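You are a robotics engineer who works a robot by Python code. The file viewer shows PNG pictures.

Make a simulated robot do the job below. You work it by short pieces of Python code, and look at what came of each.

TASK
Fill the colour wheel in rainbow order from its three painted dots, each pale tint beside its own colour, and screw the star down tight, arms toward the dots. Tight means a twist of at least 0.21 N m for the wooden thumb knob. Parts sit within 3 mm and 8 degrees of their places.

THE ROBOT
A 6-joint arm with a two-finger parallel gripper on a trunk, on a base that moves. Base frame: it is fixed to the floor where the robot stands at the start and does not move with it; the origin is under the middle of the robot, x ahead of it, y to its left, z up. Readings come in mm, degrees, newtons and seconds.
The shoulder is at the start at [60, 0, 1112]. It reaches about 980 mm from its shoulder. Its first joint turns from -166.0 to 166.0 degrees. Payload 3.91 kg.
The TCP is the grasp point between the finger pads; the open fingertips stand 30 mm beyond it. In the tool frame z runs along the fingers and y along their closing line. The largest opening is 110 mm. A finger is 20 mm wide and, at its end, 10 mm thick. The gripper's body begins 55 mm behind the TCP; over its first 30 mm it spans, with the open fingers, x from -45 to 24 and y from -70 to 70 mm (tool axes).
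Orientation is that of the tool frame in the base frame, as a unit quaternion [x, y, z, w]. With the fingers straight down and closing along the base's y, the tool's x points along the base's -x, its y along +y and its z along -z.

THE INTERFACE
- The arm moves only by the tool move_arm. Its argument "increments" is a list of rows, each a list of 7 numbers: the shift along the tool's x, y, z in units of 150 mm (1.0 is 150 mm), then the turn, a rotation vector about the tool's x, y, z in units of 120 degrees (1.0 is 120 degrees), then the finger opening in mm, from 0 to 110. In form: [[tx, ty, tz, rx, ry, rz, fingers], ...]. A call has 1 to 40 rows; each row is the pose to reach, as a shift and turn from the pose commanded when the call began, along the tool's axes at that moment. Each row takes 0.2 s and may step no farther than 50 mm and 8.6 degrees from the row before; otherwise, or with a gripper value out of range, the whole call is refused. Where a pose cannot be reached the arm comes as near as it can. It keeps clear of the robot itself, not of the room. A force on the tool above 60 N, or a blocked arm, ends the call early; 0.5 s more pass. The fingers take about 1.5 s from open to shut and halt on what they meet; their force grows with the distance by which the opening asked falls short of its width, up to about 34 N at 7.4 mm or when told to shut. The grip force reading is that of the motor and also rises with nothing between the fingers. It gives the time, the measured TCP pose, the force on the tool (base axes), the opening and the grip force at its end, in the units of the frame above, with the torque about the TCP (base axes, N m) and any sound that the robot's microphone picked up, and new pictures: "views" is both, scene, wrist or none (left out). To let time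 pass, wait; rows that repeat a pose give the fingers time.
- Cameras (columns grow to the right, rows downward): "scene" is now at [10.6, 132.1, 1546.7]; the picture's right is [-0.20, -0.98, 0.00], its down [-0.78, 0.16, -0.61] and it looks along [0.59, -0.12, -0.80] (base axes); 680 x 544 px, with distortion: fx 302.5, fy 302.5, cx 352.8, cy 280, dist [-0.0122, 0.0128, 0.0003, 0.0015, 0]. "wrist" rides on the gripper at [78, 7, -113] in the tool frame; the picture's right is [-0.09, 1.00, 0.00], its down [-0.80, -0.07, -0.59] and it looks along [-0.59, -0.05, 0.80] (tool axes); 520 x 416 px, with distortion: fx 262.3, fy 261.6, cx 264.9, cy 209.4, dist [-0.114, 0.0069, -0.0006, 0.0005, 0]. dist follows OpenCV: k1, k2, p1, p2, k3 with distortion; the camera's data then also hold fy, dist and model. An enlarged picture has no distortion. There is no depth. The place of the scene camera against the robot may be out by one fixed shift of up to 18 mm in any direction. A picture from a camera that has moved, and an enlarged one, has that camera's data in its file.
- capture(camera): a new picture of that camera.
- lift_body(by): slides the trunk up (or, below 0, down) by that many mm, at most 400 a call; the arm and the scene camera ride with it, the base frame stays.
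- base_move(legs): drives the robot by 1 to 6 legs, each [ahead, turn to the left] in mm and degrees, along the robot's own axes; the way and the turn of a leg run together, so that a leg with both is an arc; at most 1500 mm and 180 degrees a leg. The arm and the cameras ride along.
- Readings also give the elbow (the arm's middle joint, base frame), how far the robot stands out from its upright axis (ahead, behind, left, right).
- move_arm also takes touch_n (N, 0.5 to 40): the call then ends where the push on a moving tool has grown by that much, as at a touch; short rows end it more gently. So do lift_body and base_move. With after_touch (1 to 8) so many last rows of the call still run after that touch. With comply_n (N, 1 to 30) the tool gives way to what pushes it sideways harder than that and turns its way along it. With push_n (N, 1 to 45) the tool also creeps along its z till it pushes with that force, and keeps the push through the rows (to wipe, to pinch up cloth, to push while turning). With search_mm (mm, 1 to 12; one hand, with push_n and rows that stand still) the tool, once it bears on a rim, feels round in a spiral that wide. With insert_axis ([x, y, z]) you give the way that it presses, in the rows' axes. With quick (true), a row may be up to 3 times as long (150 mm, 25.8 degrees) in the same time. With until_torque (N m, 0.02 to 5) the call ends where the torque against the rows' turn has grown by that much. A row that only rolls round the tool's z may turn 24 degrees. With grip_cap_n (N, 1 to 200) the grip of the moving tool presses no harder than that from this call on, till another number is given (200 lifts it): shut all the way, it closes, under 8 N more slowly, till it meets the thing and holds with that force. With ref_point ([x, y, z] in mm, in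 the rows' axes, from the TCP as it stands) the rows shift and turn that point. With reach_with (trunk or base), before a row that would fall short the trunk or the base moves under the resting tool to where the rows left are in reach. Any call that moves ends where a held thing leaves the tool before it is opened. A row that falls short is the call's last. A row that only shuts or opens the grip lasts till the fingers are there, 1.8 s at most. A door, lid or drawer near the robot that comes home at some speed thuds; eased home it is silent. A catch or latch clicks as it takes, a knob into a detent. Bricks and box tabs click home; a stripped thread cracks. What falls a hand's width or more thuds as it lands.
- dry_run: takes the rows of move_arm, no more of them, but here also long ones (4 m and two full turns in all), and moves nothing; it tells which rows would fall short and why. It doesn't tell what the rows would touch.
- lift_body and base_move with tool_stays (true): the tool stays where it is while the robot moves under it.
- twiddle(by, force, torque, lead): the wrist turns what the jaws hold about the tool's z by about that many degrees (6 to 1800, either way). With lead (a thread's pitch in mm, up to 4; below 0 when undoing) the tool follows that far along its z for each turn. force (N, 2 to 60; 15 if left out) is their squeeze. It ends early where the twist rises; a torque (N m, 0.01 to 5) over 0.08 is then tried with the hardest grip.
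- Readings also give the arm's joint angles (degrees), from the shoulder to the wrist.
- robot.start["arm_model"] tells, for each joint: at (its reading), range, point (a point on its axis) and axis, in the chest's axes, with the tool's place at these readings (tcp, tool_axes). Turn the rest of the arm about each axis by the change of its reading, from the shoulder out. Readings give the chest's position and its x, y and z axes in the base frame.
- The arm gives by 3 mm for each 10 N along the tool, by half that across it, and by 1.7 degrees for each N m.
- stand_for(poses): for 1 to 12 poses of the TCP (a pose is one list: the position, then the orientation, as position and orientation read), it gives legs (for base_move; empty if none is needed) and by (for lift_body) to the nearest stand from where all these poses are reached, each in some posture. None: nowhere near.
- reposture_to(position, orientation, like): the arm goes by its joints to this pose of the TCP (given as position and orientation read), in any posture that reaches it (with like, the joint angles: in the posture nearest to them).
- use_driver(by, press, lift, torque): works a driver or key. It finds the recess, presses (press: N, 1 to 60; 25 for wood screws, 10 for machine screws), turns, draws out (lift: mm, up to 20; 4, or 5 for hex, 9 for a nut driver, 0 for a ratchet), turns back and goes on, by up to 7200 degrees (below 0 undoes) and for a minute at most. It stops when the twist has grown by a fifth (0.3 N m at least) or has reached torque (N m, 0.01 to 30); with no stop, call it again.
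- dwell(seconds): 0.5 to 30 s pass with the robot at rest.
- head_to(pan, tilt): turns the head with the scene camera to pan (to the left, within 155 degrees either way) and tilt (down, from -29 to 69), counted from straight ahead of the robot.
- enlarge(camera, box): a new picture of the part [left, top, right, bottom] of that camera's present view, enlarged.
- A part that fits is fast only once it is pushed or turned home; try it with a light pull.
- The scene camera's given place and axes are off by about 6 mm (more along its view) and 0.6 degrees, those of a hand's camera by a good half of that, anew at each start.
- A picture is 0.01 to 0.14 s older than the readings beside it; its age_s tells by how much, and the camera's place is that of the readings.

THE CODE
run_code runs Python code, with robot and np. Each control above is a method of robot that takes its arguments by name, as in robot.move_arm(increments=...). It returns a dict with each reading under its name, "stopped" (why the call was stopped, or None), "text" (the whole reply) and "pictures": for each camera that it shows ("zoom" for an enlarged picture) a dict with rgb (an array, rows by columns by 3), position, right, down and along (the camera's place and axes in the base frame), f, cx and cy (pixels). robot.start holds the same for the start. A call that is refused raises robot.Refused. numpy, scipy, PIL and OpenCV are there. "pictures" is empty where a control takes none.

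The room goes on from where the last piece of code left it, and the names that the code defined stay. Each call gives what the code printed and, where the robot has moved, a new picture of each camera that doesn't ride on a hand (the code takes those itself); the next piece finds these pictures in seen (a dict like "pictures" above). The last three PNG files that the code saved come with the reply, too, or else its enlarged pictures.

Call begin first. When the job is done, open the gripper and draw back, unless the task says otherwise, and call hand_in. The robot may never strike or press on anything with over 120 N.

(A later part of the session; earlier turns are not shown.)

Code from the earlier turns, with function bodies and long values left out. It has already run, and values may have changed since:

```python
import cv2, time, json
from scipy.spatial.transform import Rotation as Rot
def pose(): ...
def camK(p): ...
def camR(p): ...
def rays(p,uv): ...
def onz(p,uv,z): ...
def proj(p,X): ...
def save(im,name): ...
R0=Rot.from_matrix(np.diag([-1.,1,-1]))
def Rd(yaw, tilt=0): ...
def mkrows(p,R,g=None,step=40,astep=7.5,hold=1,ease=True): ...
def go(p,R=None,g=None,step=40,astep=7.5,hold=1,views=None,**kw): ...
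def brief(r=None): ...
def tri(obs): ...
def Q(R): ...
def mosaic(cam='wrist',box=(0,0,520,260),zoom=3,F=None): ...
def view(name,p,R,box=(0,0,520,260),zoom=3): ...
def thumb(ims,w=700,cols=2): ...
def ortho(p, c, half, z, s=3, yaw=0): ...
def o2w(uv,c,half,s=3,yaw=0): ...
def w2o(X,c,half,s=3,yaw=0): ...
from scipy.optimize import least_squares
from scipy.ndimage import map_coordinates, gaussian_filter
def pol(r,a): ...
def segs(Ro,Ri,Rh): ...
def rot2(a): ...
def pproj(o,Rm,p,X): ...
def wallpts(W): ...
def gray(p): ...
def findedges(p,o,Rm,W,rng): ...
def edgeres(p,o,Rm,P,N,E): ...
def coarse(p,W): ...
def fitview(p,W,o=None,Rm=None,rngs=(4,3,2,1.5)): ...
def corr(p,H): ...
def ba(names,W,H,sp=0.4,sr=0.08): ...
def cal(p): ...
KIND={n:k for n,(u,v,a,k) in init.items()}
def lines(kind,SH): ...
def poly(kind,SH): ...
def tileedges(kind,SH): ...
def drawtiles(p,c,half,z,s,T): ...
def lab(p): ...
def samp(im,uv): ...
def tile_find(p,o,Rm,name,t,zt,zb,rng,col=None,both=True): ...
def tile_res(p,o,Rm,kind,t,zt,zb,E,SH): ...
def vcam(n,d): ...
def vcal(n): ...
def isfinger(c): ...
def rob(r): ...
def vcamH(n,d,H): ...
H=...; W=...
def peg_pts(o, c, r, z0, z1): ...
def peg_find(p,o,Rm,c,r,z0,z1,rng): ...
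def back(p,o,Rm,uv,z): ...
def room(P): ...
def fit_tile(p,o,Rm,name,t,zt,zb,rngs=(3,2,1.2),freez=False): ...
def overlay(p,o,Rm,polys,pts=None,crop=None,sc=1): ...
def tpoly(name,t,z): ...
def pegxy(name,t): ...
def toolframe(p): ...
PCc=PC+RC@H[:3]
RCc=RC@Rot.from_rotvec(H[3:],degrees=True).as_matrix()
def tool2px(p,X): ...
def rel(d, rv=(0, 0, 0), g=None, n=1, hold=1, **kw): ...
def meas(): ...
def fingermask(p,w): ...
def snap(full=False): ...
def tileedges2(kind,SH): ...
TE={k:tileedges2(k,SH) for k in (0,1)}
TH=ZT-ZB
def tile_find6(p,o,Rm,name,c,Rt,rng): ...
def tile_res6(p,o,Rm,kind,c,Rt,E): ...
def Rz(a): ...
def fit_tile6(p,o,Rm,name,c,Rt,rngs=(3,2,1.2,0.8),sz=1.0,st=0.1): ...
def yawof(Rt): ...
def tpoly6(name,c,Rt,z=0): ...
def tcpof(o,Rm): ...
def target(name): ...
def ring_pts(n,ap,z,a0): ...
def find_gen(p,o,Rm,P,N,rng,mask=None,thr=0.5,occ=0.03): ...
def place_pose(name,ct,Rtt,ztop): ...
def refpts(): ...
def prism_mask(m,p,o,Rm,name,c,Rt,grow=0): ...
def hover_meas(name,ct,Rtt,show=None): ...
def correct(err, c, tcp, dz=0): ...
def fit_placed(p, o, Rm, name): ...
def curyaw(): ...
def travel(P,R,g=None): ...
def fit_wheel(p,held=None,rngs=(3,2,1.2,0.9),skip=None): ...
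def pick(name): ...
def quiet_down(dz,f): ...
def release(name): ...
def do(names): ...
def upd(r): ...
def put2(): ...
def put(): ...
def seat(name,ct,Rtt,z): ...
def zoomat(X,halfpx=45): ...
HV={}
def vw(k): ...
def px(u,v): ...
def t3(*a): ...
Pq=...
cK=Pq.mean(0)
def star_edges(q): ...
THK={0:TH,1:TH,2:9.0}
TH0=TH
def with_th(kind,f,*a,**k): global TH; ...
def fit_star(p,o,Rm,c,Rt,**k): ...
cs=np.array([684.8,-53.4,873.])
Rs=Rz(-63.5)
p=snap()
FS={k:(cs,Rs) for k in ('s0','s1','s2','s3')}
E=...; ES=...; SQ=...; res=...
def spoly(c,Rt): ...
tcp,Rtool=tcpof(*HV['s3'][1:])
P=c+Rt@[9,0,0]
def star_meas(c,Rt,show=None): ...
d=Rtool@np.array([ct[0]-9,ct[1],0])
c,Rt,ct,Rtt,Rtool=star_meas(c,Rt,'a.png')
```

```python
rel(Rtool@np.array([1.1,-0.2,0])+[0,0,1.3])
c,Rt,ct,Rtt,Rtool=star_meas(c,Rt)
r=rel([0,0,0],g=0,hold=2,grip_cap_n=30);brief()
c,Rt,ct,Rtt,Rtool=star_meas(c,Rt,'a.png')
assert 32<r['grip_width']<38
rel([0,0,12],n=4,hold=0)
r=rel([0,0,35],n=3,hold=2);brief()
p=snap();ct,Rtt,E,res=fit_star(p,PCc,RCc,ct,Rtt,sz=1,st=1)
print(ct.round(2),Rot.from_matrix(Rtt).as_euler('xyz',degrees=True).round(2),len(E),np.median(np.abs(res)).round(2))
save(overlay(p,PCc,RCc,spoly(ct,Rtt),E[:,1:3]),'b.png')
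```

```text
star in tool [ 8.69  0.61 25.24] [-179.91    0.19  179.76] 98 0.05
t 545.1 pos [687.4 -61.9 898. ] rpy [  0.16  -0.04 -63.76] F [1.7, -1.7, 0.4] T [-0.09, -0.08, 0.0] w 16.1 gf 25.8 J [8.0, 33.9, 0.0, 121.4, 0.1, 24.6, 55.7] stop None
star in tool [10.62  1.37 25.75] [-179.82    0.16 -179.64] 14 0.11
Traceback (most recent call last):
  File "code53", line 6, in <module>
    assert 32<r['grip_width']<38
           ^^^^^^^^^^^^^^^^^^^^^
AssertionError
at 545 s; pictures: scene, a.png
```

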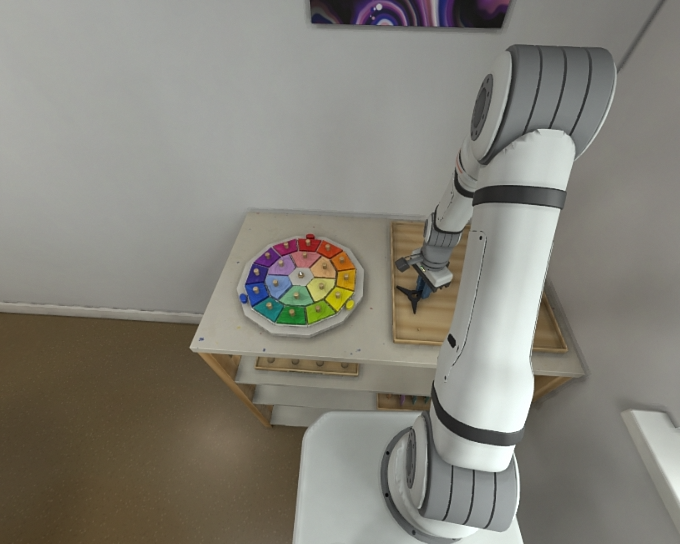

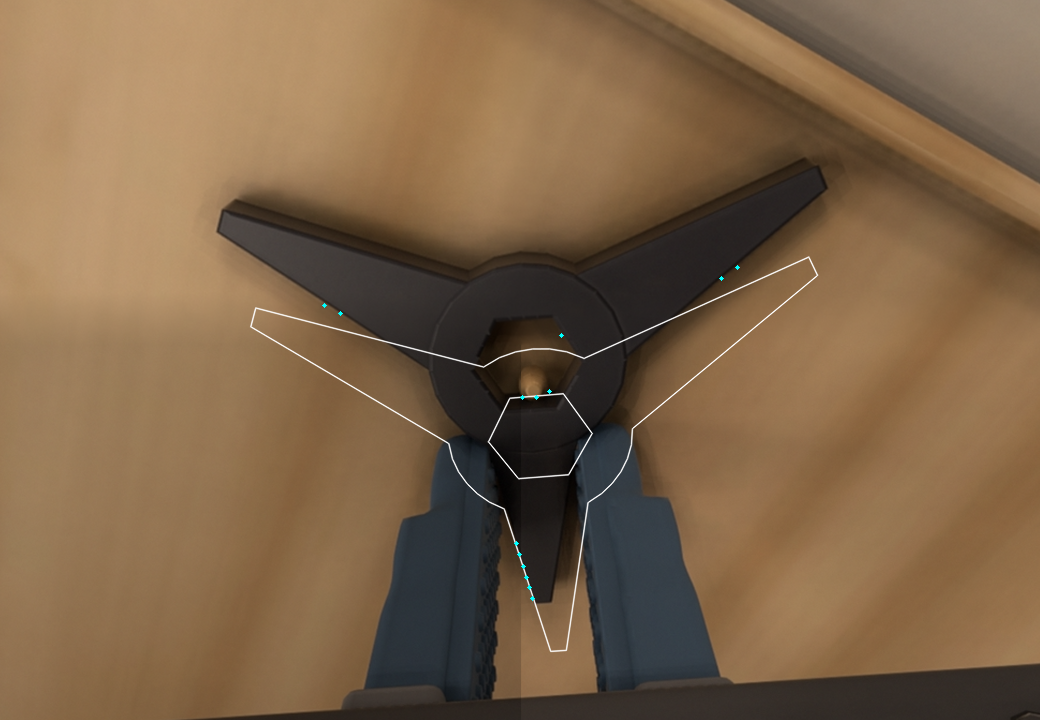

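```python
p=snap()
uv=np.array([[529,361],[222,221],[822,178]],float)+[int(p['cx']-520),int(p['cy']-560)]
X=back(p,PCc,RCc,uv,25.3);print(X)
ct=X[0];Rtt=Rot.from_euler('xyz',[180,0,180],degrees=True).as_matrix()
ct,Rtt,E,res=fit_star(p,PCc,RCc,ct,Rtt,rngs=(4,3,2,1.2,0.8),sz=1.5,st=1.5)
print(ct.round(2),Rot.from_matrix(Rtt).as_euler('xyz',degrees=True).round(2),len(E),np.median(np.abs(res)).round(2))
save(overlay(p,PCc,RCc,spoly(ct,Rtt),E[:,1:3]),'a.png')
print(upd(robot.dwell(seconds=1))['text'])
```

```text
[[ 26.0919   0.7505  25.3   ]
 [ 54.2913 -46.1015  25.3   ]
 [ 51.3208  48.8664  25.3   ]]
[25.64  0.24 24.26] [-179.17    0.25 -178.39] 78 0.02
t: 546.1
position: [687.4, -61.9, 897.9]
orientation: [0.528, 0.849, 0.0, 0.0]
contact_force: [1.1, -3.2, -0.7]
mean force: [1.35, -3.37, 0.06]
ft_torque: [-0.07, -0.04, -0.01]
grip_width: 16.1
gripper_force: 25.8
joint angles: [8.0, 33.9, 0.0, 121.4, 0.1, 24.6, 55.7]
elbow: [500.4, -34.3, 1421.4]
trunk travel left (down, up): [-537.0, 73.0]
robot x, y, heading: [188.2, 0.5, 0.2]
stands out: [560.0, 260.0, 263.0, 263.0]
chest position: [188.7, -0.6, 1113.3]
chest axes: [[1.0, -0.0001, -0.0003], [0.0001, 1.0, 0.0002], [0.0003, -0.0002, 1.0]]
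head pan, tilt: [0.0, 52.0]
at 546 s; pictures: scene, a.png
```

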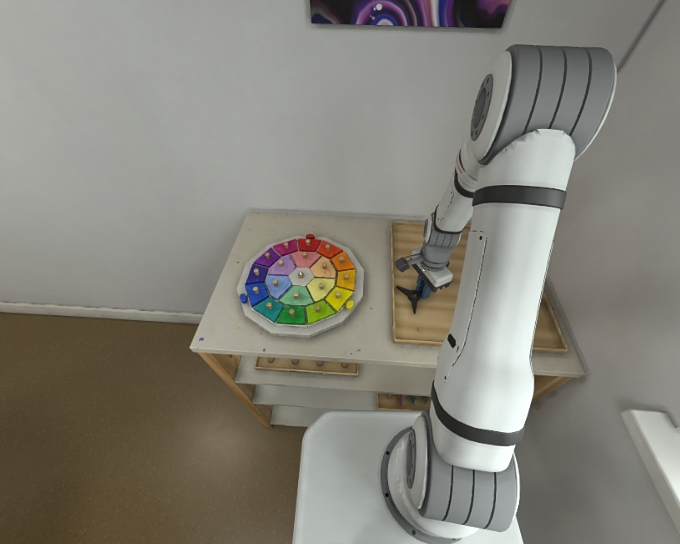

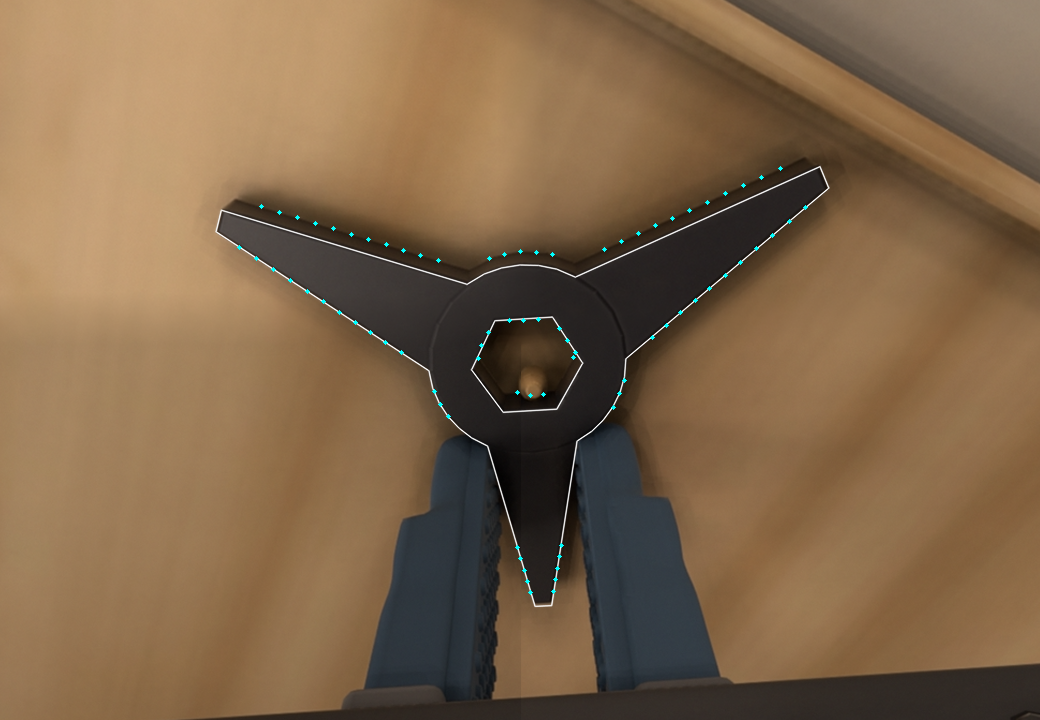

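```python
Rtool=pose()[1].as_matrix()
rel(Rtool@np.array([-4,0,0])+[0,0,0.7],n=3);brief()
rel([0,0,12],n=4,hold=0,touch_n=6)
r=rel([0,0,35],n=3,hold=3);brief()
p=snap();ct,Rtt,E,res=fit_star(p,PCc,RCc,ct,Rtt,sz=1,st=1.5)
print(ct.round(2),Rot.from_matrix(Rtt).as_euler('xyz',degrees=True).round(2),len(E),np.median(np.abs(res)).round(2))
r=upd(robot.dwell(seconds=3))
p=snap();ct,Rtt,E,res=fit_star(p,PCc,RCc,ct,Rtt,sz=1,st=1.5)
print(ct.round(2),Rot.from_matrix(Rtt).as_euler('xyz',degrees=True).round(2),len(E),np.median(np.abs(res)).round(2))
save(overlay(p,PCc,RCc,spoly(ct,Rtt),E[:,1:3]),'b.png')
```

```text
t 547.0 pos [688.5 -65.3 897.9] rpy [ -0.02   0.26 -63.85] F [0.2, 1.1, -0.3] T [-0.03, -0.01, 0.0] w 16.1 gf 26.2 J [8.4, 34.1, 0.0, 120.9, 0.4, 25.1, 55.0] stop None
t 549.4 pos [690.  -63.6 945.9] rpy [ -0.02   0.26 -63.85] F [-0.6, 0.5, -0.4] T [0.0, -0.01, -0.02] w 16.1 gf 26.5 J [8.2, 28.2, 0.0, 120.6, 0.3, 31.3, 55.3] stop None
[25.45  0.32 24.83] [-179.88    0.08 -178.25] 86 0.01
[25.44  0.33 24.87] [-179.96    0.07 -178.24] 86 0.02
at 552 s; pictures: scene, b.png
```

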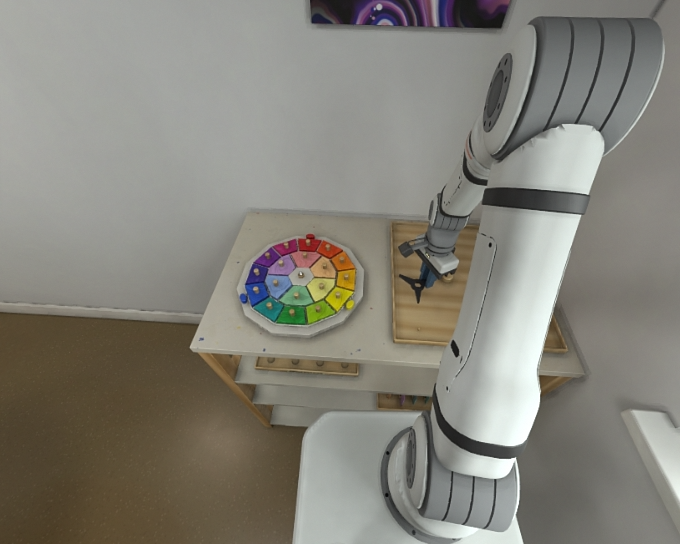

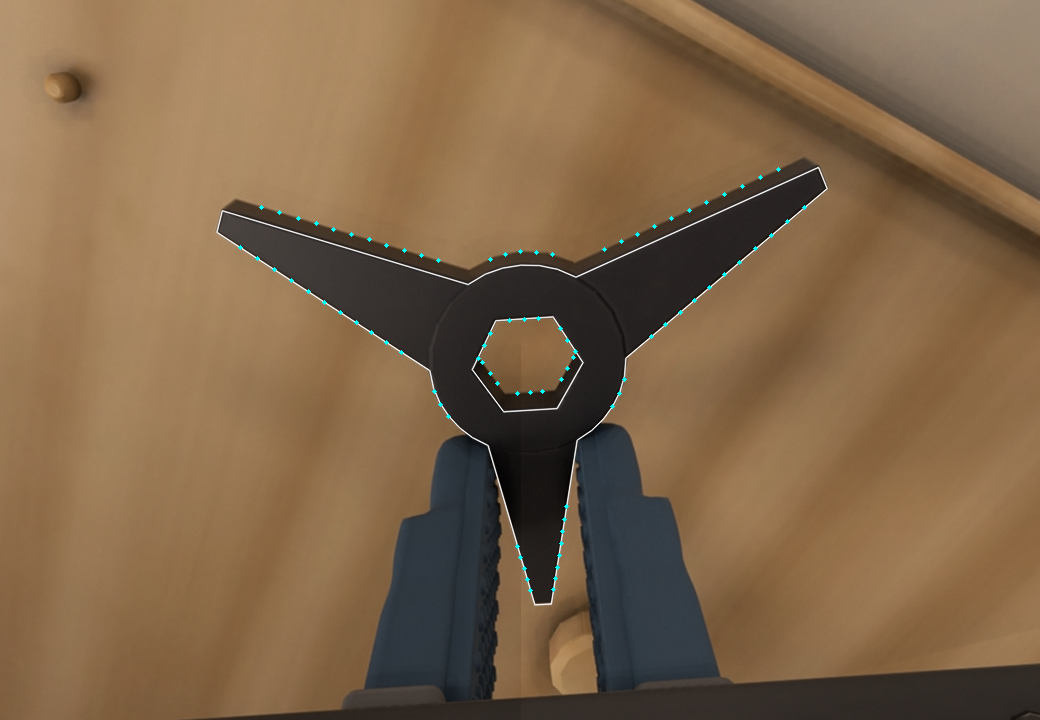

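```python
_pm=prism_mask
def prism_mask(m,p,o,Rm,name,c,Rt,grow=0):
    if name=='star':
        for dz in (0,-4,-8):
            P=spoly(c+Rt@[0,0,dz],Rt)[0][0];q=np.round(pproj(o,Rm,p,P)).astype(np.int32)
            cv2.fillPoly(m,[q],0);cv2.polylines(m,[q],True,0,8)
    elif name=='knob':
        P=np.array([c+Rt@np.r_[pol(17,a),z] for a in range(0,360,30) for z in (0,-18)])
        cv2.fillConvexPoly(m,cv2.convexHull(np.round(pproj(o,Rm,p,P)).astype(np.int32)),0)
    else: _pm(m,p,o,Rm,name,c,Rt,grow)
def postpoly():
    L=[(np.array([np.r_[W[:2]+pol(9.15,W[3]+30+60*k),z] for k in range(6)]),(0,255,0)) for z in (895,)]
    L.append((np.array([np.r_[W[:2]+pol(2,a),907.5] for a in range(0,360,30)]),(255,0,0)))
    return L
def star_hover(ct,Rtt,show=None):
    p=snap(True)
    ct2,Rtt2,Et,rt=fit_star(p,PCc,RCc,ct,Rtt,rngs=(1.5,1,0.7),sz=0.15,st=0.5)
    o,Rm,E,res,x,sd=fit_wheel(p,('star',ct2,Rtt2))
    tcp,Rtool=tcpof(o,Rm);c=tcp+Rtool@ct2;Rt=Rtool@Rtt2
    err=np.r_[W[:2]-c[:2],(W[3]-yawof(Rt)+180)%360-180]
    print(f' star: n={len(Et)} med={np.median(np.abs(rt)):.2f} slip={(ct2-ct).round(2)} {Rot.from_matrix(Rtt2@Rtt.T).as_rotvec(degrees=True).round(2)}; wheel n={len(E)} dx={x.round(2)} sd={sd[:3].round(2)}; top z={c[2]:.1f} tilt={np.degrees(Rt[:2,2]).round(2)} err={err.round(2)}')
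    if show:
        z=zoomat(c,45);k=dict(z);k['rgb']=cv2.resize(z['rgb'],None,fx=2,fy=2,interpolation=cv2.INTER_CUBIC);k['f']*=2;k['cx']=k['cx']*2+.5;k['cy']=k['cy']*2+.5
        save(overlay(k,o,Rm,spoly(c,Rt)+postpoly(),crop=(0,0,2000,2000)),show)
    return err,c,Rt,tcp,ct2,Rtt2
Rtool=Rz(W[3])@Rtt.T;P=np.r_[W[:2],924]-Rtool@ct;R=Rot.from_matrix(Rtool);print(P,(R*R0.inv()).as_euler('xyz',degrees=True))
rel([0,0,30],n=2,hold=0)
go(np.r_[P[:2],975],R,step=25,astep=5)
go(P,R,step=10,hold=2);brief()
err,c,Rt,tcp,ct,Rtt=star_hover(ct,Rtt,'a.png')
```

```text
[751.766  273.2031 948.8363] [-0.0378  0.0751 -1.8113]
t 558.6 pos [751.9 274.3 949.4] rpy [-0.23  0.34 -1.49] F [-0.3, -0.1, -0.3] T [-0.01, -0.01, 0.03] w 16.1 gf 26.3 J [-28.5, 40.5, 0.0, 95.0, 0.0, 45.0, 30.0] stop None
 star: n=86 med=0.02 slip=[-0.02  0.02  0.01] [ 0.02 -0.22 -0.01]; wheel n=31 dx=[-0.6  -0.45  0.65 -0.05 -0.06  0.05] sd=[0.14 0.19 0.07]; top z=925.1 tilt=[-0.03  0.29] err=[ 0.37 -0.72 -0.43]
at 559 s; pictures: scene, a.png
```

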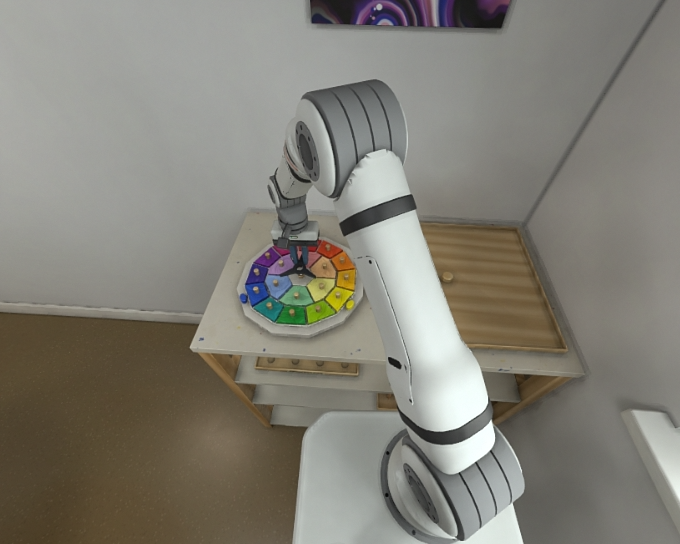

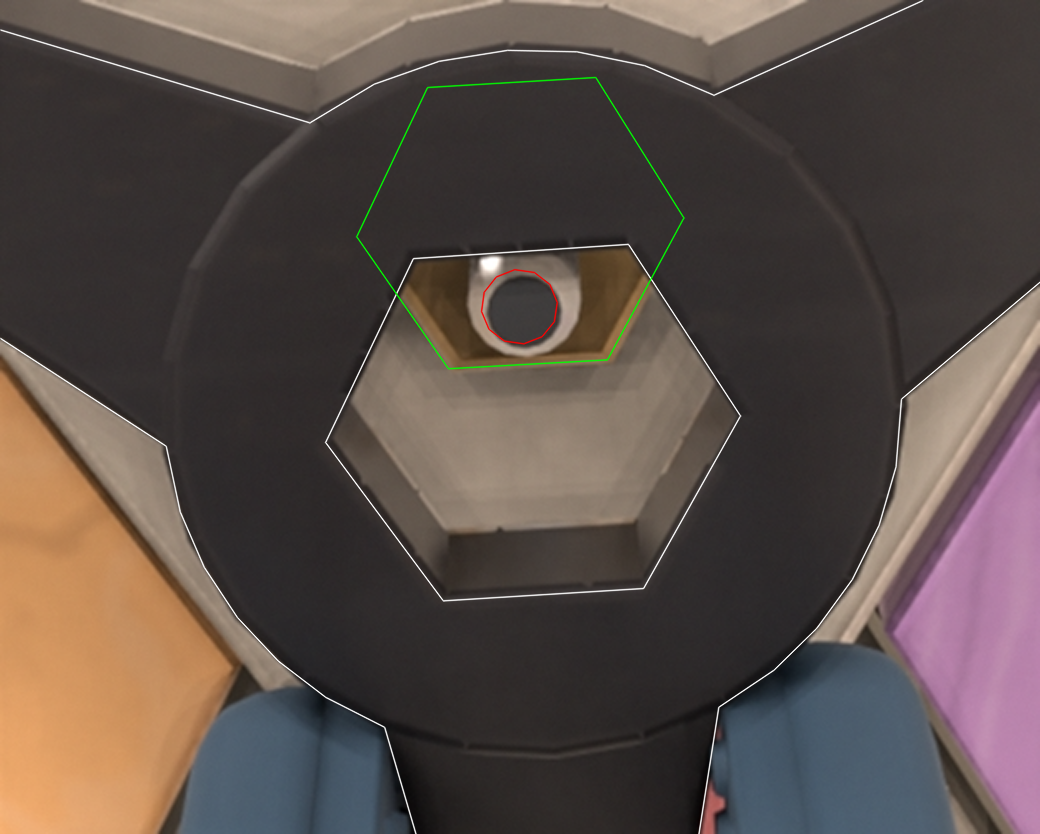

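```python
correct(err,c,tcp,-4)
r=quiet_down(908.5-(c[2]-4),4);brief()
for it in range(4):
    err,c,Rt,tcp,ct,Rtt=star_hover(ct,Rtt,'a.png')
    if np.linalg.norm(err[:2])<0.4 and abs(err[2])<0.6: break
    if it<3: correct(err*0.9,c,tcp,min(0,max(-1.5,905.6-c[2])))
```

```text
t 561.2 pos [752.3 272.  933.5] rpy [-0.23  0.34 -1.83] F [0.3, 0.6, -0.9] T [0.02, -0.02, 0.0] w 16.1 gf 26.0 J [-28.3, 42.1, 0.0, 95.0, 0.0, 43.4, 30.3] stop None
 star: n=81 med=0.02 slip=[-0.06 -0.02  0.04] [-0.1  -0.24 -0.03]; wheel n=29 dx=[-0.5  -0.4   1.08 -0.06 -0.04  0.02] sd=[0.13 0.18 0.06]; top z=909.0 tilt=[-0.23  0.17] err=[-1.36  0.47  0.03]
 star: n=80 med=0.02 slip=[-0.01  0.    0.04] [ 0.03 -0.    0.01]; wheel n=29 dx=[-1.6   0.9   0.24 -0.08 -0.01  0.07] sd=[0.13 0.18 0.06]; top z=907.2 tilt=[-0.27  0.18] err=[0.09 0.36 0.05]
at 562 s; pictures: scene, a.png
```

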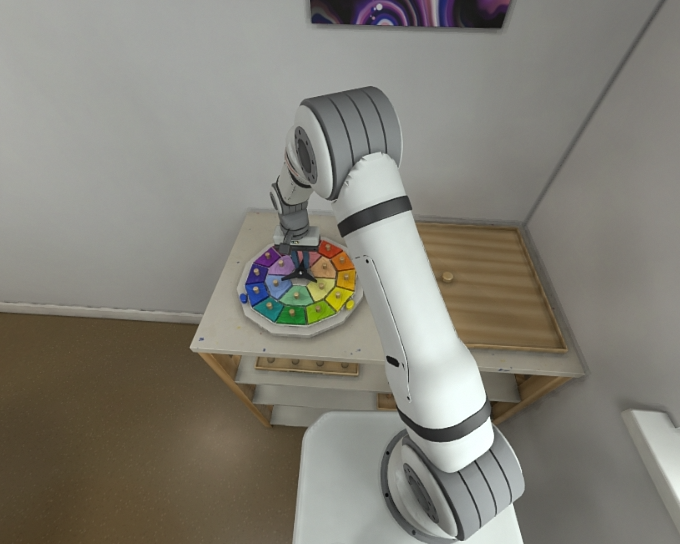

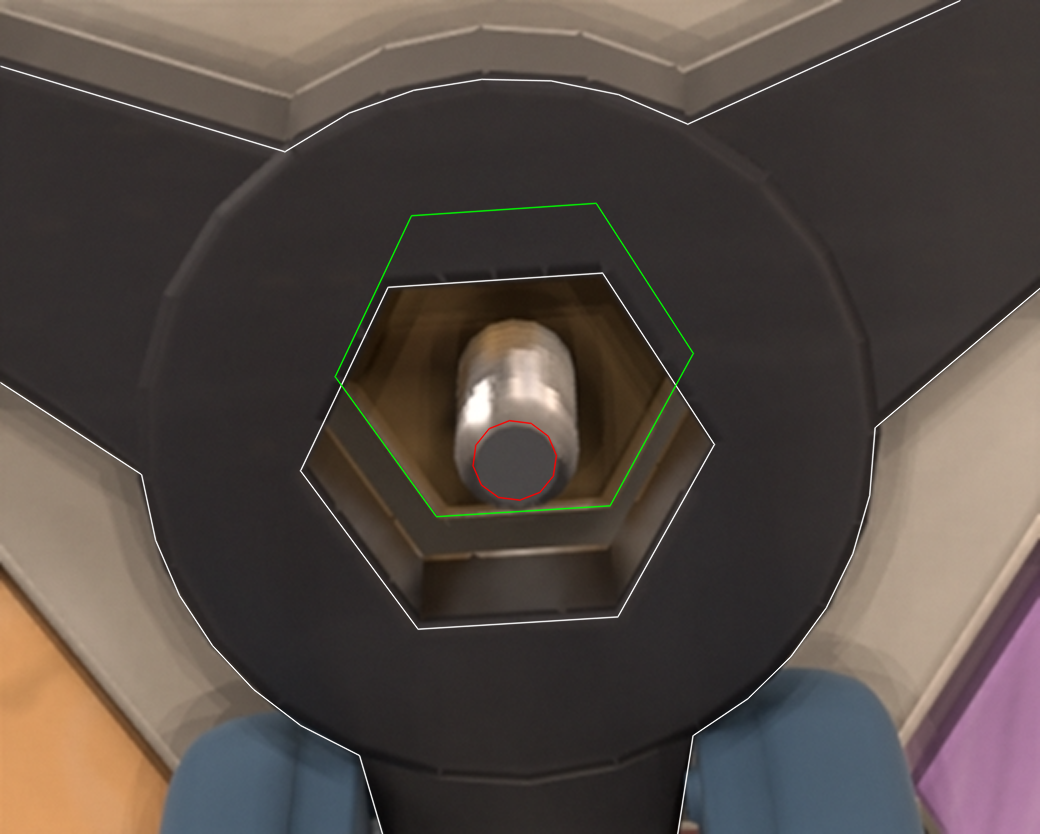

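```python
r=quiet_down(894-c[2],4);brief()
err,c,Rt,tcp,ct,Rtt=star_hover(ct,Rtt,'a.png')
```

```text
t 563.8 pos [752.8 272.7 921.5] rpy [-0.23  0.34 -1.83] F [-0.6, 0.1, 0.7] T [0.02, -0.03, -0.02] w 16.1 gf 26.2 J [-28.4, 43.1, 0.0, 95.3, 0.0, 42.1, 30.4] stop stopped in row 8: the force on the tool changed by as much as was asked; the commanded pose now lies on the row's line, as far along as the tool got
 star: n=83 med=0.04 slip=[ 0.13  0.   -0.17] [-0.05  0.17 -0.01]; wheel n=24 dx=[-1.17  0.35 -0.04 -0.06 -0.03  0.  ] sd=[0.13 0.19 0.07]; top z=897.7 tilt=[-0.08  0.13] err=[0.16 0.07 0.03]
at 564 s; pictures: scene, a.png
```

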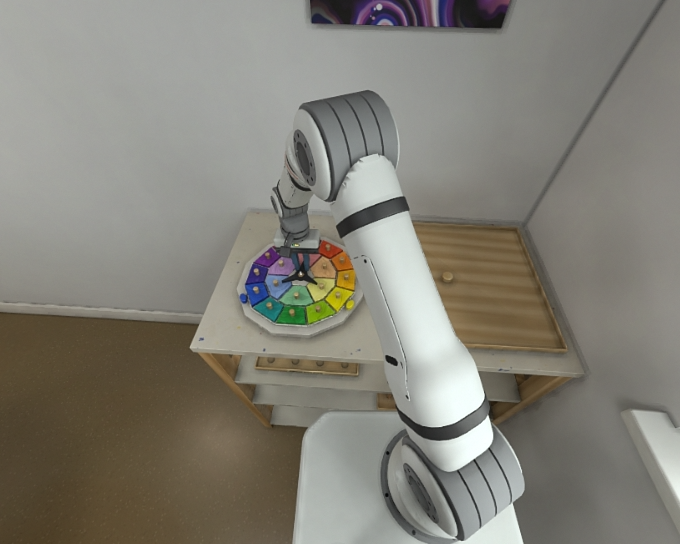

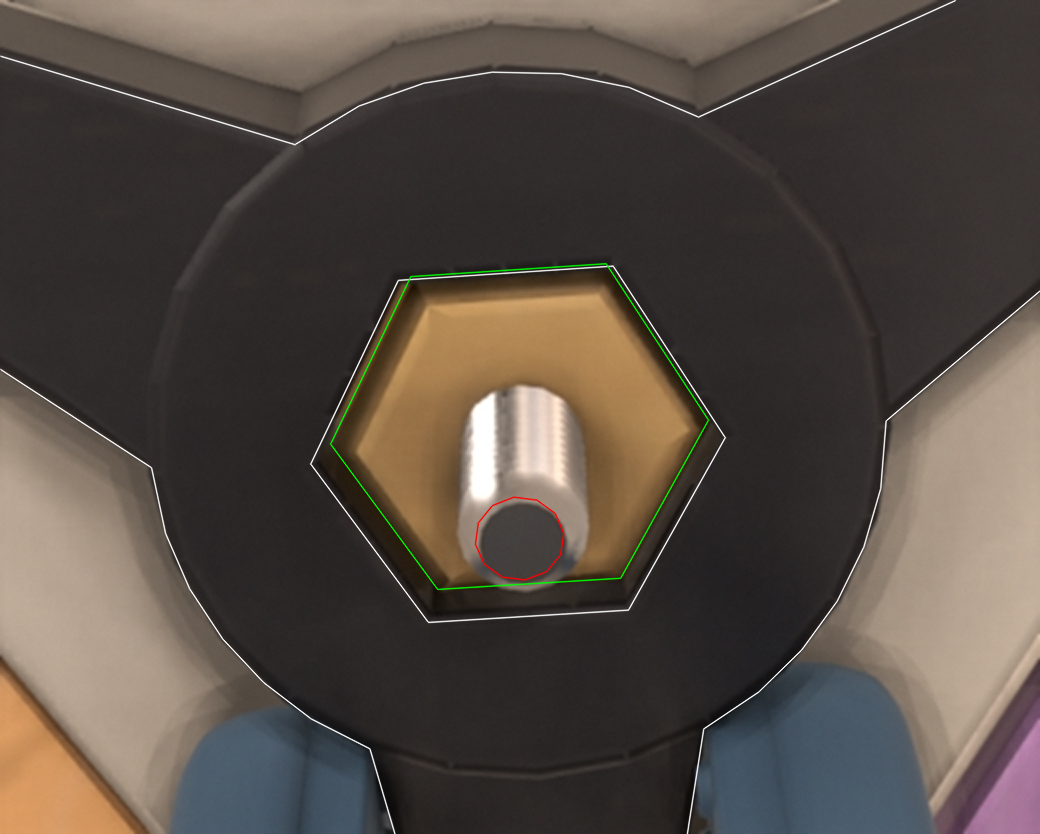

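```python
rel([0,0,0],g=26,hold=1)
rel([0,0,45],n=4,hold=2);brief()
p=snap(True);tcp,Rtool=tcpof(*corr(p,H))
cS=np.r_[W[:2],897];RS=Rz(W[3])
o,Rm,E,res,x,sd=fit_wheel(p,('star',Rtool.T@(cS-tcp),Rtool.T@RS))
cS,RS,Es,rs=fit_star(p,o,Rm,cS,RS,sz=1.5,st=1);print(cS,Rot.from_matrix(RS).as_euler('xyz',degrees=True),len(Es))
save(overlay(p,o,Rm,spoly(cS,RS),crop=(p['cx']-600,p['cy']-600,p['cx']+600,p['cy']+160),sc=0.9),'a.png')
rel([0,0,20],hold=0)
go([748,-143,975],Rd(-3.6),g=60)
go([748,-143,935],Rd(-3.6),g=60,hold=3);brief()
p=snap();o,Rm=corr(p,H);save(overlay(p,o,Rm,[]),'b.png')
```

```text
t 565.8 pos [752.8 273.2 967.9] rpy [-0.23  0.34 -1.83] F [0.3, 0.1, 0.2] T [0.0, 0.0, 0.02] w 26.1 gf 0.0 J [-28.5, 38.9, 0.0, 94.6, 0.0, 46.9, 30.4] stop None
[725.8172 274.1533 898.5991] [ 0.2061 -0.1664 -3.6125] 99
t 570.6 pos [ 748.2 -145.4  937. ] rpy [ 0.12 -0.11 -3.78] F [-0.3, -0.7, 0.2] T [0.02, 0.01, 0.0] w 60.2 gf 0.1 J [16.2, 36.3, 0.0, 106.3, 0.3, 37.4, -12.5] stop None
at 571 s; pictures: scene, a.png, b.png
```

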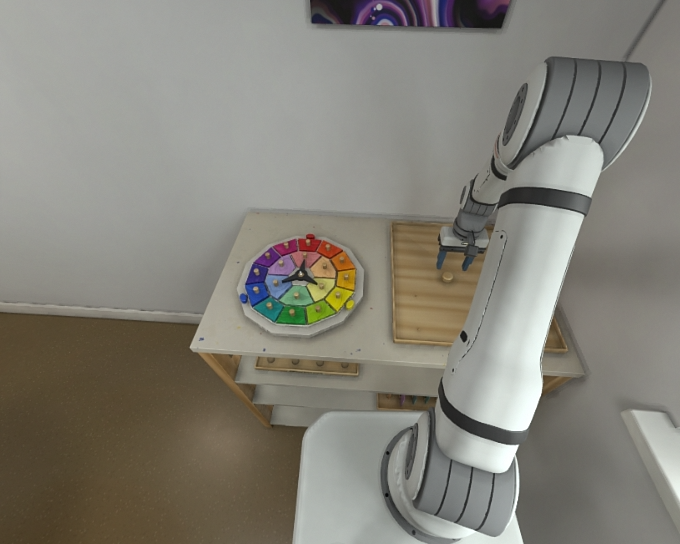

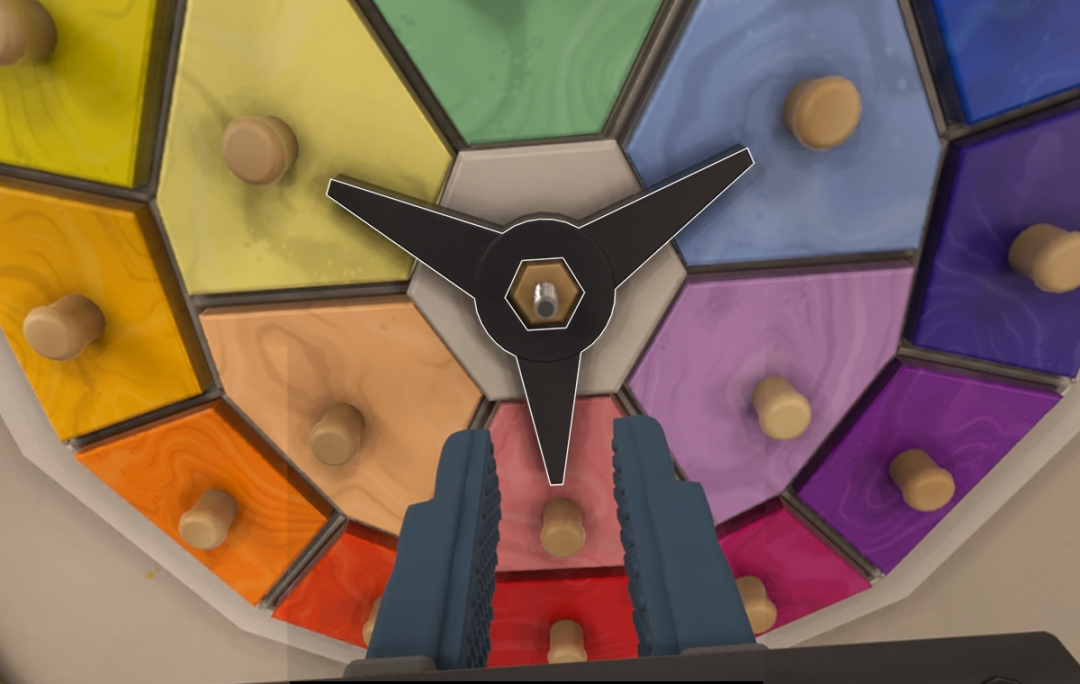

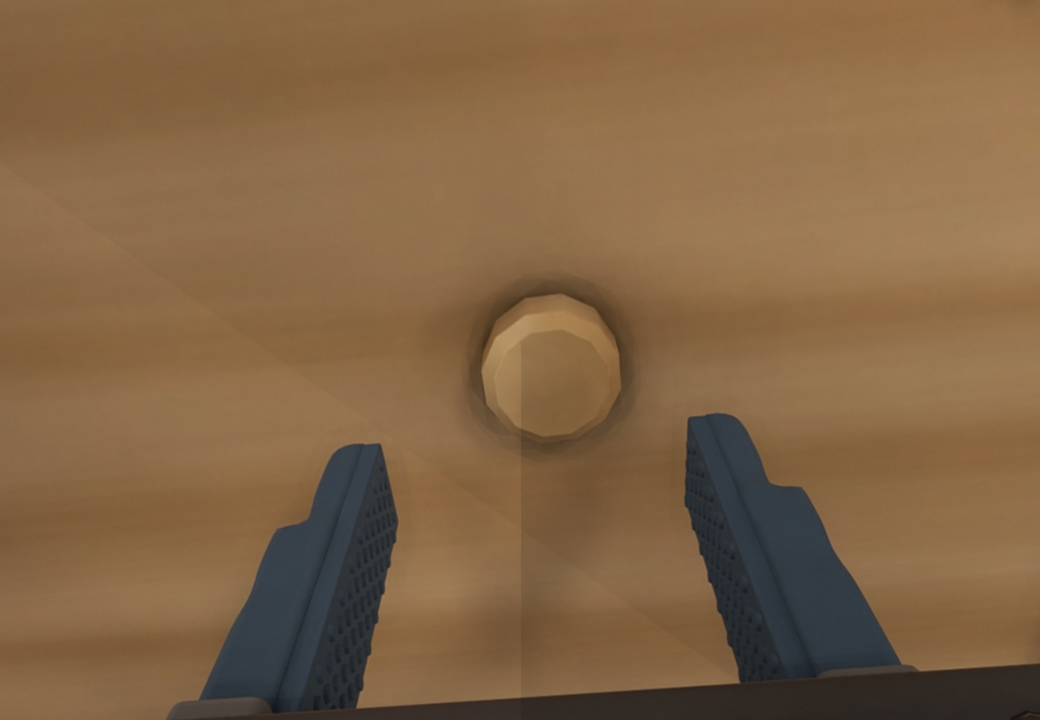

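```python
KQ=np.array([15.55,12.5,3.0,11.5]) # apothem, top apothem, chamfer height, side height ; origin: centre of the shoulder
def knob_pts(q):
    P=[];N=[];K=[]
    for lev,(ap,z) in enumerate(((q[1],q[2]),(q[0],0),(q[0],-q[3]))):
        for k in range(12):
            for t in (-0.5,0,0.5):
                P.append(np.r_[pol(ap,30*k)+pol(t*ap*0.268,30*k+90),z]);N.append(np.r_[pol(1,30*k),0]);K.append(lev)
    return np.array(P),np.array(N),np.array(K)
def knob_find(p,o,Rm,c,Rt,rng,q=None):
    P,N,K=knob_pts(KQ if q is None else q);L=lab(p);ol=Rt.T@(o-c);ss=np.arange(-rng,rng+.01,0.05);out=[]
    for i in range(len(P)):
        f=((P[i]-ol)@N[i])/abs(P[i,2]-ol[2])
        if K[i]==2 and f>-0.2: continue
        if K[i]==1 and -0.2<f<0.03: continue
        Ti=np.array([-N[i,1],N[i,0],0])
        X=(P[i]+ss[:,None,None]*N[i]+np.arange(-.8,.81,0.2)[None,:,None]*Ti).reshape(-1,3)@Rt.T+c
        uv=pproj(o,Rm,p,X)
        if uv.min()<3 or uv[:,0].max()>L.shape[1]-4 or uv[:,1].max()>L.shape[0]-4: continue
        if p['mask'][np.round(uv[:,1]).astype(int),np.round(uv[:,0]).astype(int)].min()==0: continue
        pr=samp(L,uv).reshape(len(ss),-1,3).mean(1)
        d=np.linalg.norm(np.gradient(gaussian_filter(pr,(2,0)),axis=0),axis=1);j=np.argmax(d)
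        if j<2 or j>len(ss)-3 or d[j]<0.2: continue
        out.append((i,*pproj(o,Rm,p,((P[i]+ss[j]*N[i])@Rt.T+c)[None])[0]))
    return np.array(out).reshape(-1,3)
def knob_res(p,o,Rm,c,Rt,E,q):
    P,N,K=knob_pts(q);i=E[:,0].astype(int)
    X=back(p,Rt.T@(o-c),Rt.T@Rm,E[:,1:3],P[i,2]);return ((X-P[i])*N[i]).sum(1)
def fit_knob(p,o,Rm,c,Rt,rngs=(1.4,1,0.7,0.5),sz=1,st=0.1):
    c=np.array(c,float);x=np.zeros(6)
    mk=lambda x:(c+x[:3],Rot.from_rotvec(x[3:],degrees=True).as_matrix()@Rt)
    for rng in rngs:
        E=knob_find(p,o,Rm,*mk(x),rng)
        x=least_squares(lambda x:np.r_[rob(knob_res(p,o,Rm,*mk(x),E,KQ)/0.1)*0.6,x/np.array([5,5,sz,st,st,10])],x).x
    return *mk(x),E,knob_res(p,o,Rm,*mk(x),E,KQ)
def kpoly(c,Rt):
    return [(np.array([np.r_[pol(ap/np.cos(np.pi/12),15+30*k),z] for k in range(12)])@Rt.T+c,col) for ap,z,col in ((KQ[1],KQ[2],(255,255,255)),(KQ[0],0,(255,255,255)),(KQ[0],-KQ[3],(0,255,0)))]
def big(z):
    k={a:b for a,b in z.items() if a not in('lab','gray','ok')};k['rgb']=cv2.resize(z['rgb'],None,fx=2,fy=2,interpolation=cv2.INTER_CUBIC);k['f']*=2;k['cx']=k['cx']*2+.5;k['cy']=k['cy']*2+.5;return k
c0=back(p,o,Rm,np.array([[551+int(p['cx']-520),376+int(p['cy']-560)]],float),877.7)[0];print(c0)
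z=zoomat(c0,45);HV['k3']=(z,o,Rm)
FK={}
for k,(u,v) in (('k0',(349,318)),('k1',(360,305)),('k2',(366,355))):
    FK[k]=(onz(vw(k),[px(u,v)],877.7)[0],Rz(-2.3))
FK['k3']=(c0,Rz(-2.3))
for it in range(3):
    EK={}
    for k in FK:
        c,Rt,E,res=fit_knob(*HV[k],*FK[k],sz=0.5,rngs=(1.5,1.5,1) if it==0 else (0.8,));FK[k]=(c,Rt);EK[k]=E
    def f(x):
        R=[]
        for j,k in enumerate(FK):
            d=x[4+4*j:8+4*j];c,Rt=FK[k]
            R+=[rob(knob_res(*HV[k],c+d[:3],Rz(d[3])@Rt,EK[k],x[:4])/0.1),[(c[2]+d[2]-877.7)/0.7]]
        return np.concatenate(R)
    s=least_squares(f,np.r_[KQ,np.zeros(16)]);KQ=s.x[:4]
    for j,k in enumerate(FK):
        d=s.x[4+4*j:8+4*j];FK[k]=(FK[k][0]+d[:3],Rz(d[3])@FK[k][1])
    print(KQ,s.fun.std(),[(FK[k][0].round(1).tolist(),round(yawof(FK[k][1]),2),len(EK[k])) for k in FK])
save(thumb([overlay(big(HV[k][0]),*HV[k][1:],kpoly(*FK[k]),crop=(0,0,2000,2000)) for k in FK],700,2),'a.png')
```

```text
[ 740.8003 -139.9782  877.7   ]
[15.456  12.4558  2.8489 11.2052] 1.0590277321180914 [([745.6, -150.3, 877.8], np.float64(-2.63), 75), ([746.6, -149.3, 877.6], np.float64(-2.59), 72), ([746.3, -148.9, 878.4], np.float64(-2.79), 84), ([741.6, -140.0, 878.0], np.float64(-2.53), 75)]
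[15.465  12.4518  2.8698 11.1636] 1.0496555994283874 [([745.5, -150.3, 877.8], np.float64(-2.49), 75), ([746.6, -149.3, 877.5], np.float64(-2.69), 72), ([746.2, -148.9, 878.4], np.float64(-2.59), 84), ([741.6, -140.0, 878.0], np.float64(-2.57), 75)]
[15.4562 12.4572  2.8392 11.2019] 1.0397635090213189 [([745.6, -150.3, 877.8], np.float64(-2.62), 75), ([746.6, -149.3, 877.6], np.float64(-2.63), 72), ([746.3, -148.9, 878.4], np.float64(-2.79), 84), ([741.7, -140.0, 878.0], np.float64(-2.53), 75)]
at 571 s; pictures: a.png
```

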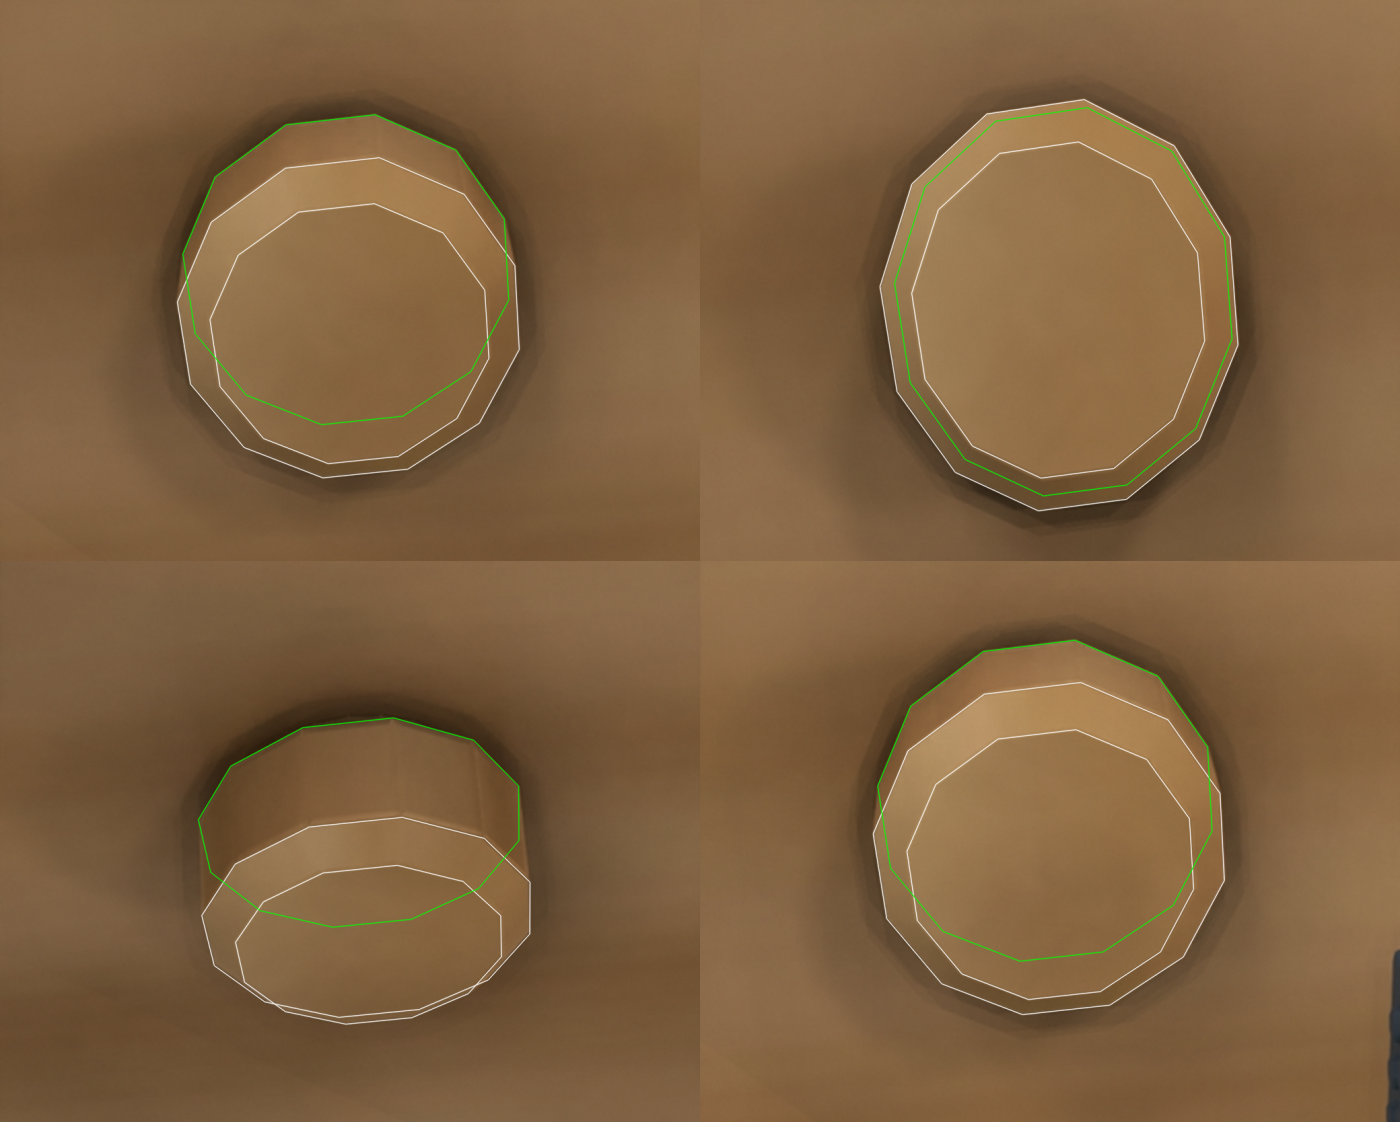

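```python
def knob_meas(c,Rt,show=None,**k):
    z=zoomat(c,45);o,Rm=corr(z,H);c,Rt,E,res=fit_knob(z,o,Rm,c,Rt,rngs=(2,1.5,1,0.7,0.5),**k)
    tcp,Rtool=tcpof(o,Rm);ct=Rtool.T@(c-tcp);Rtt=Rtool.T@Rt
    print('knob in tool',ct.round(2),Rot.from_matrix(Rtt).as_euler('xyz',degrees=True).round(2),len(E),np.median(np.abs(res)).round(2))
    if show: save(overlay(big(z),o,Rm,kpoly(c,Rt),crop=(0,0,2000,2000)),show)
    return c,Rt,ct,Rtt,Rtool
c,Rt=FK['k3'];c,Rt,ct,Rtt,Rtool=knob_meas(c,Rt)
dy=yawof(Rt)-yawof(Rtool@np.diag([-1,1,-1]));print(dy)
rel(Rtool@(ct-[0,0,40]),(0,0,dy),n=3,g=46,hold=2)
c,Rt,ct,Rtt,Rtool=knob_meas(c,Rt)
r=rel(Rtool@(ct-[0,0,26]),n=3,hold=2,touch_n=5)
c,Rt,ct,Rtt,Rtool=knob_meas(c,Rt)
r=rel(Rtool@(ct-[0,0,23]),n=1,hold=2,touch_n=5)
c,Rt,ct,Rtt,Rtool=knob_meas(c,Rt,'a.png');brief()
```

```text
knob in tool [ 7.27  4.41 59.41] [179.87  -0.17 178.7 ] 75 0.05
1.299453279794665
knob in tool [-0.25 -0.62 38.68] [179.94  -0.09 179.78] 78 0.06
knob in tool [ 0.13  0.5  26.03] [179.83  -0.17 179.85] 78 0.06
knob in tool [-0.56 -0.63 23.4 ] [179.83  -0.24 179.79] 81 0.05
t 573.6 pos [ 743.1 -139.1  900.2] rpy [ 0.11  0.   -2.41] F [0.4, 0.6, -0.1] T [-0.03, 0.0, 0.03] w 46.0 gf 0.2 J [15.8, 39.3, 0.0, 108.2, 0.3, 32.5, -13.7] stop None
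at 574 s; pictures: scene, a.png
```

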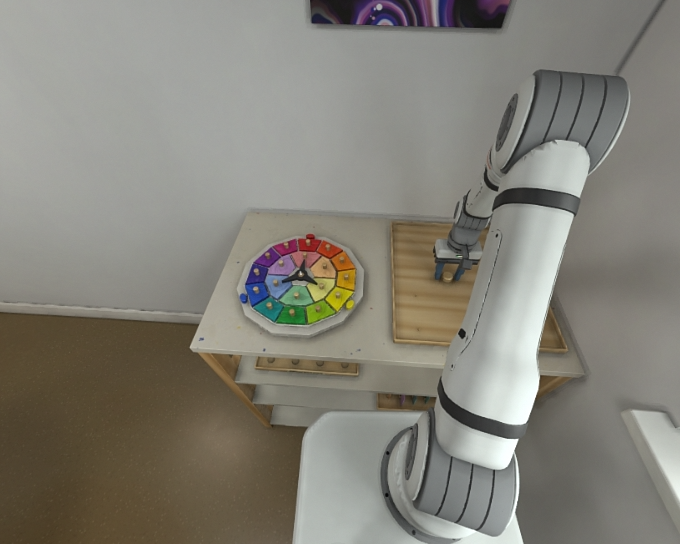

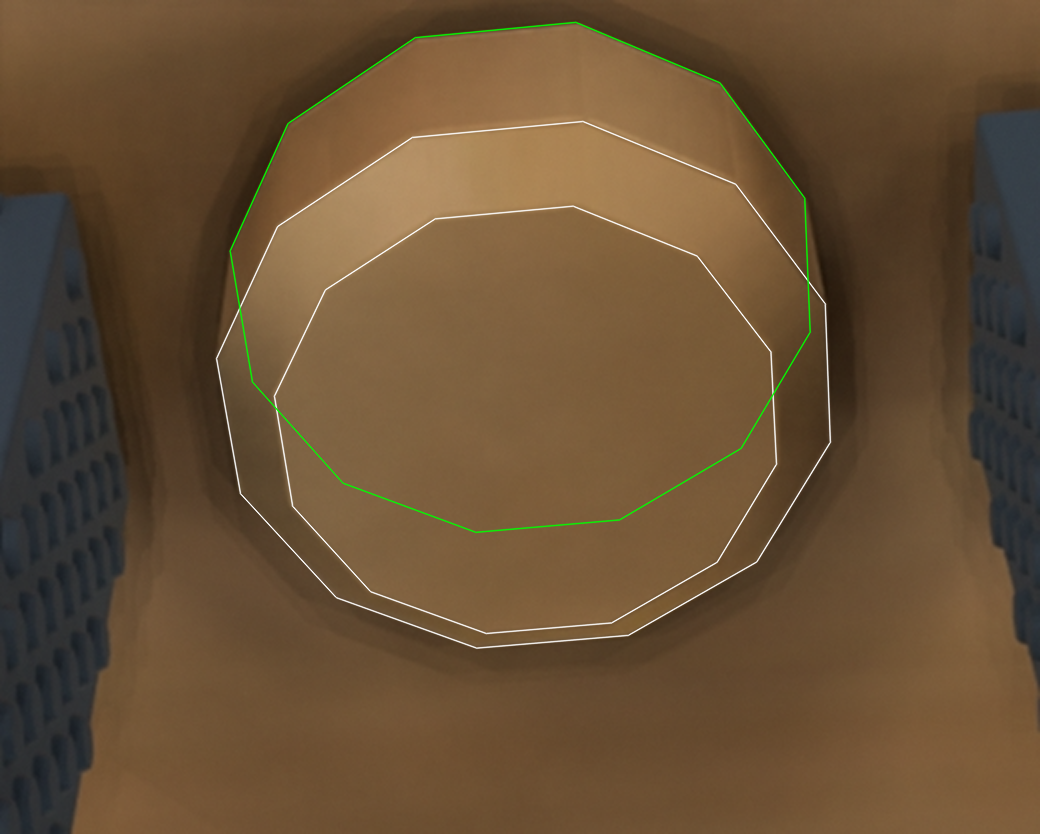

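```python
for it in range(4):
    if abs(ct[0])<0.28 and abs(ct[2]-23)<0.6: break
    rel(Rtool@(np.array([ct[0]*0.8,ct[1]*0.5,(ct[2]-23)*0.7])),hold=2)
    c,Rt,ct,Rtt,Rtool=knob_meas(c,Rt)
r=rel([0,0,0],g=0,hold=2,grip_cap_n=25);brief()
assert 28<r['grip_width']<33
rel([0,0,12],n=4,hold=0,touch_n=6)
r=rel([0,0,40],n=3,hold=3);brief()
def knob_held(ct,Rtt,show=None,sz=0.7,st=0.7):
    tcp,Rtool=pose();z=zoomat(tcp+Rtool.apply(ct),45)
    ct,Rtt,E,res=fit_knob(z,PCc,RCc,ct,Rtt,rngs=(1.5,1,0.7,0.5),sz=sz,st=st)
    print('held knob',ct.round(2),Rot.from_matrix(Rtt).as_euler('xyz',degrees=True).round(2),len(E),np.median(np.abs(res)).round(2))
    if show: save(overlay(big(z),PCc,RCc,kpoly(ct,Rtt),crop=(0,0,2000,2000)),show)
    return ct,Rtt
ct,Rtt=knob_held(ct*[1,0,1],Rtt,'a.png')
p=snap();save(overlay(p,PCc,RCc,[]),'b.png')
```

```text
knob in tool [-0.49 -0.59 23.48] [ 179.83   -0.26 -179.92] 81 0.06
knob in tool [ 0.6  -0.7  22.95] [ 179.87   -0.19 -179.94] 81 0.05
knob in tool [-0.02  0.42 22.59] [ 179.81   -0.33 -179.89] 81 0.05
t 577.3 pos [ 742.8 -140.8  900. ] rpy [ 0.11  0.   -2.41] F [0.2, -0.3, 1.0] T [0.02, 0.01, 0.01] w 30.9 gf 19.6 J [15.9, 39.5, 0.0, 107.9, 0.3, 32.6, -13.7] stop None
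t 579.7 pos [ 742.7 -138.8  950.7] rpy [ 0.11  0.   -2.41] F [-0.3, 0.0, -0.6] T [0.04, 0.0, 0.01] w 30.9 gf 19.6 J [15.8, 34.0, 0.0, 107.6, 0.2, 38.4, -13.6] stop None
held knob [ 0.27 -0.06 22.99] [ 179.59   -0.07 -179.34] 63 0.06
at 580 s; pictures: scene, a.png, b.png
```

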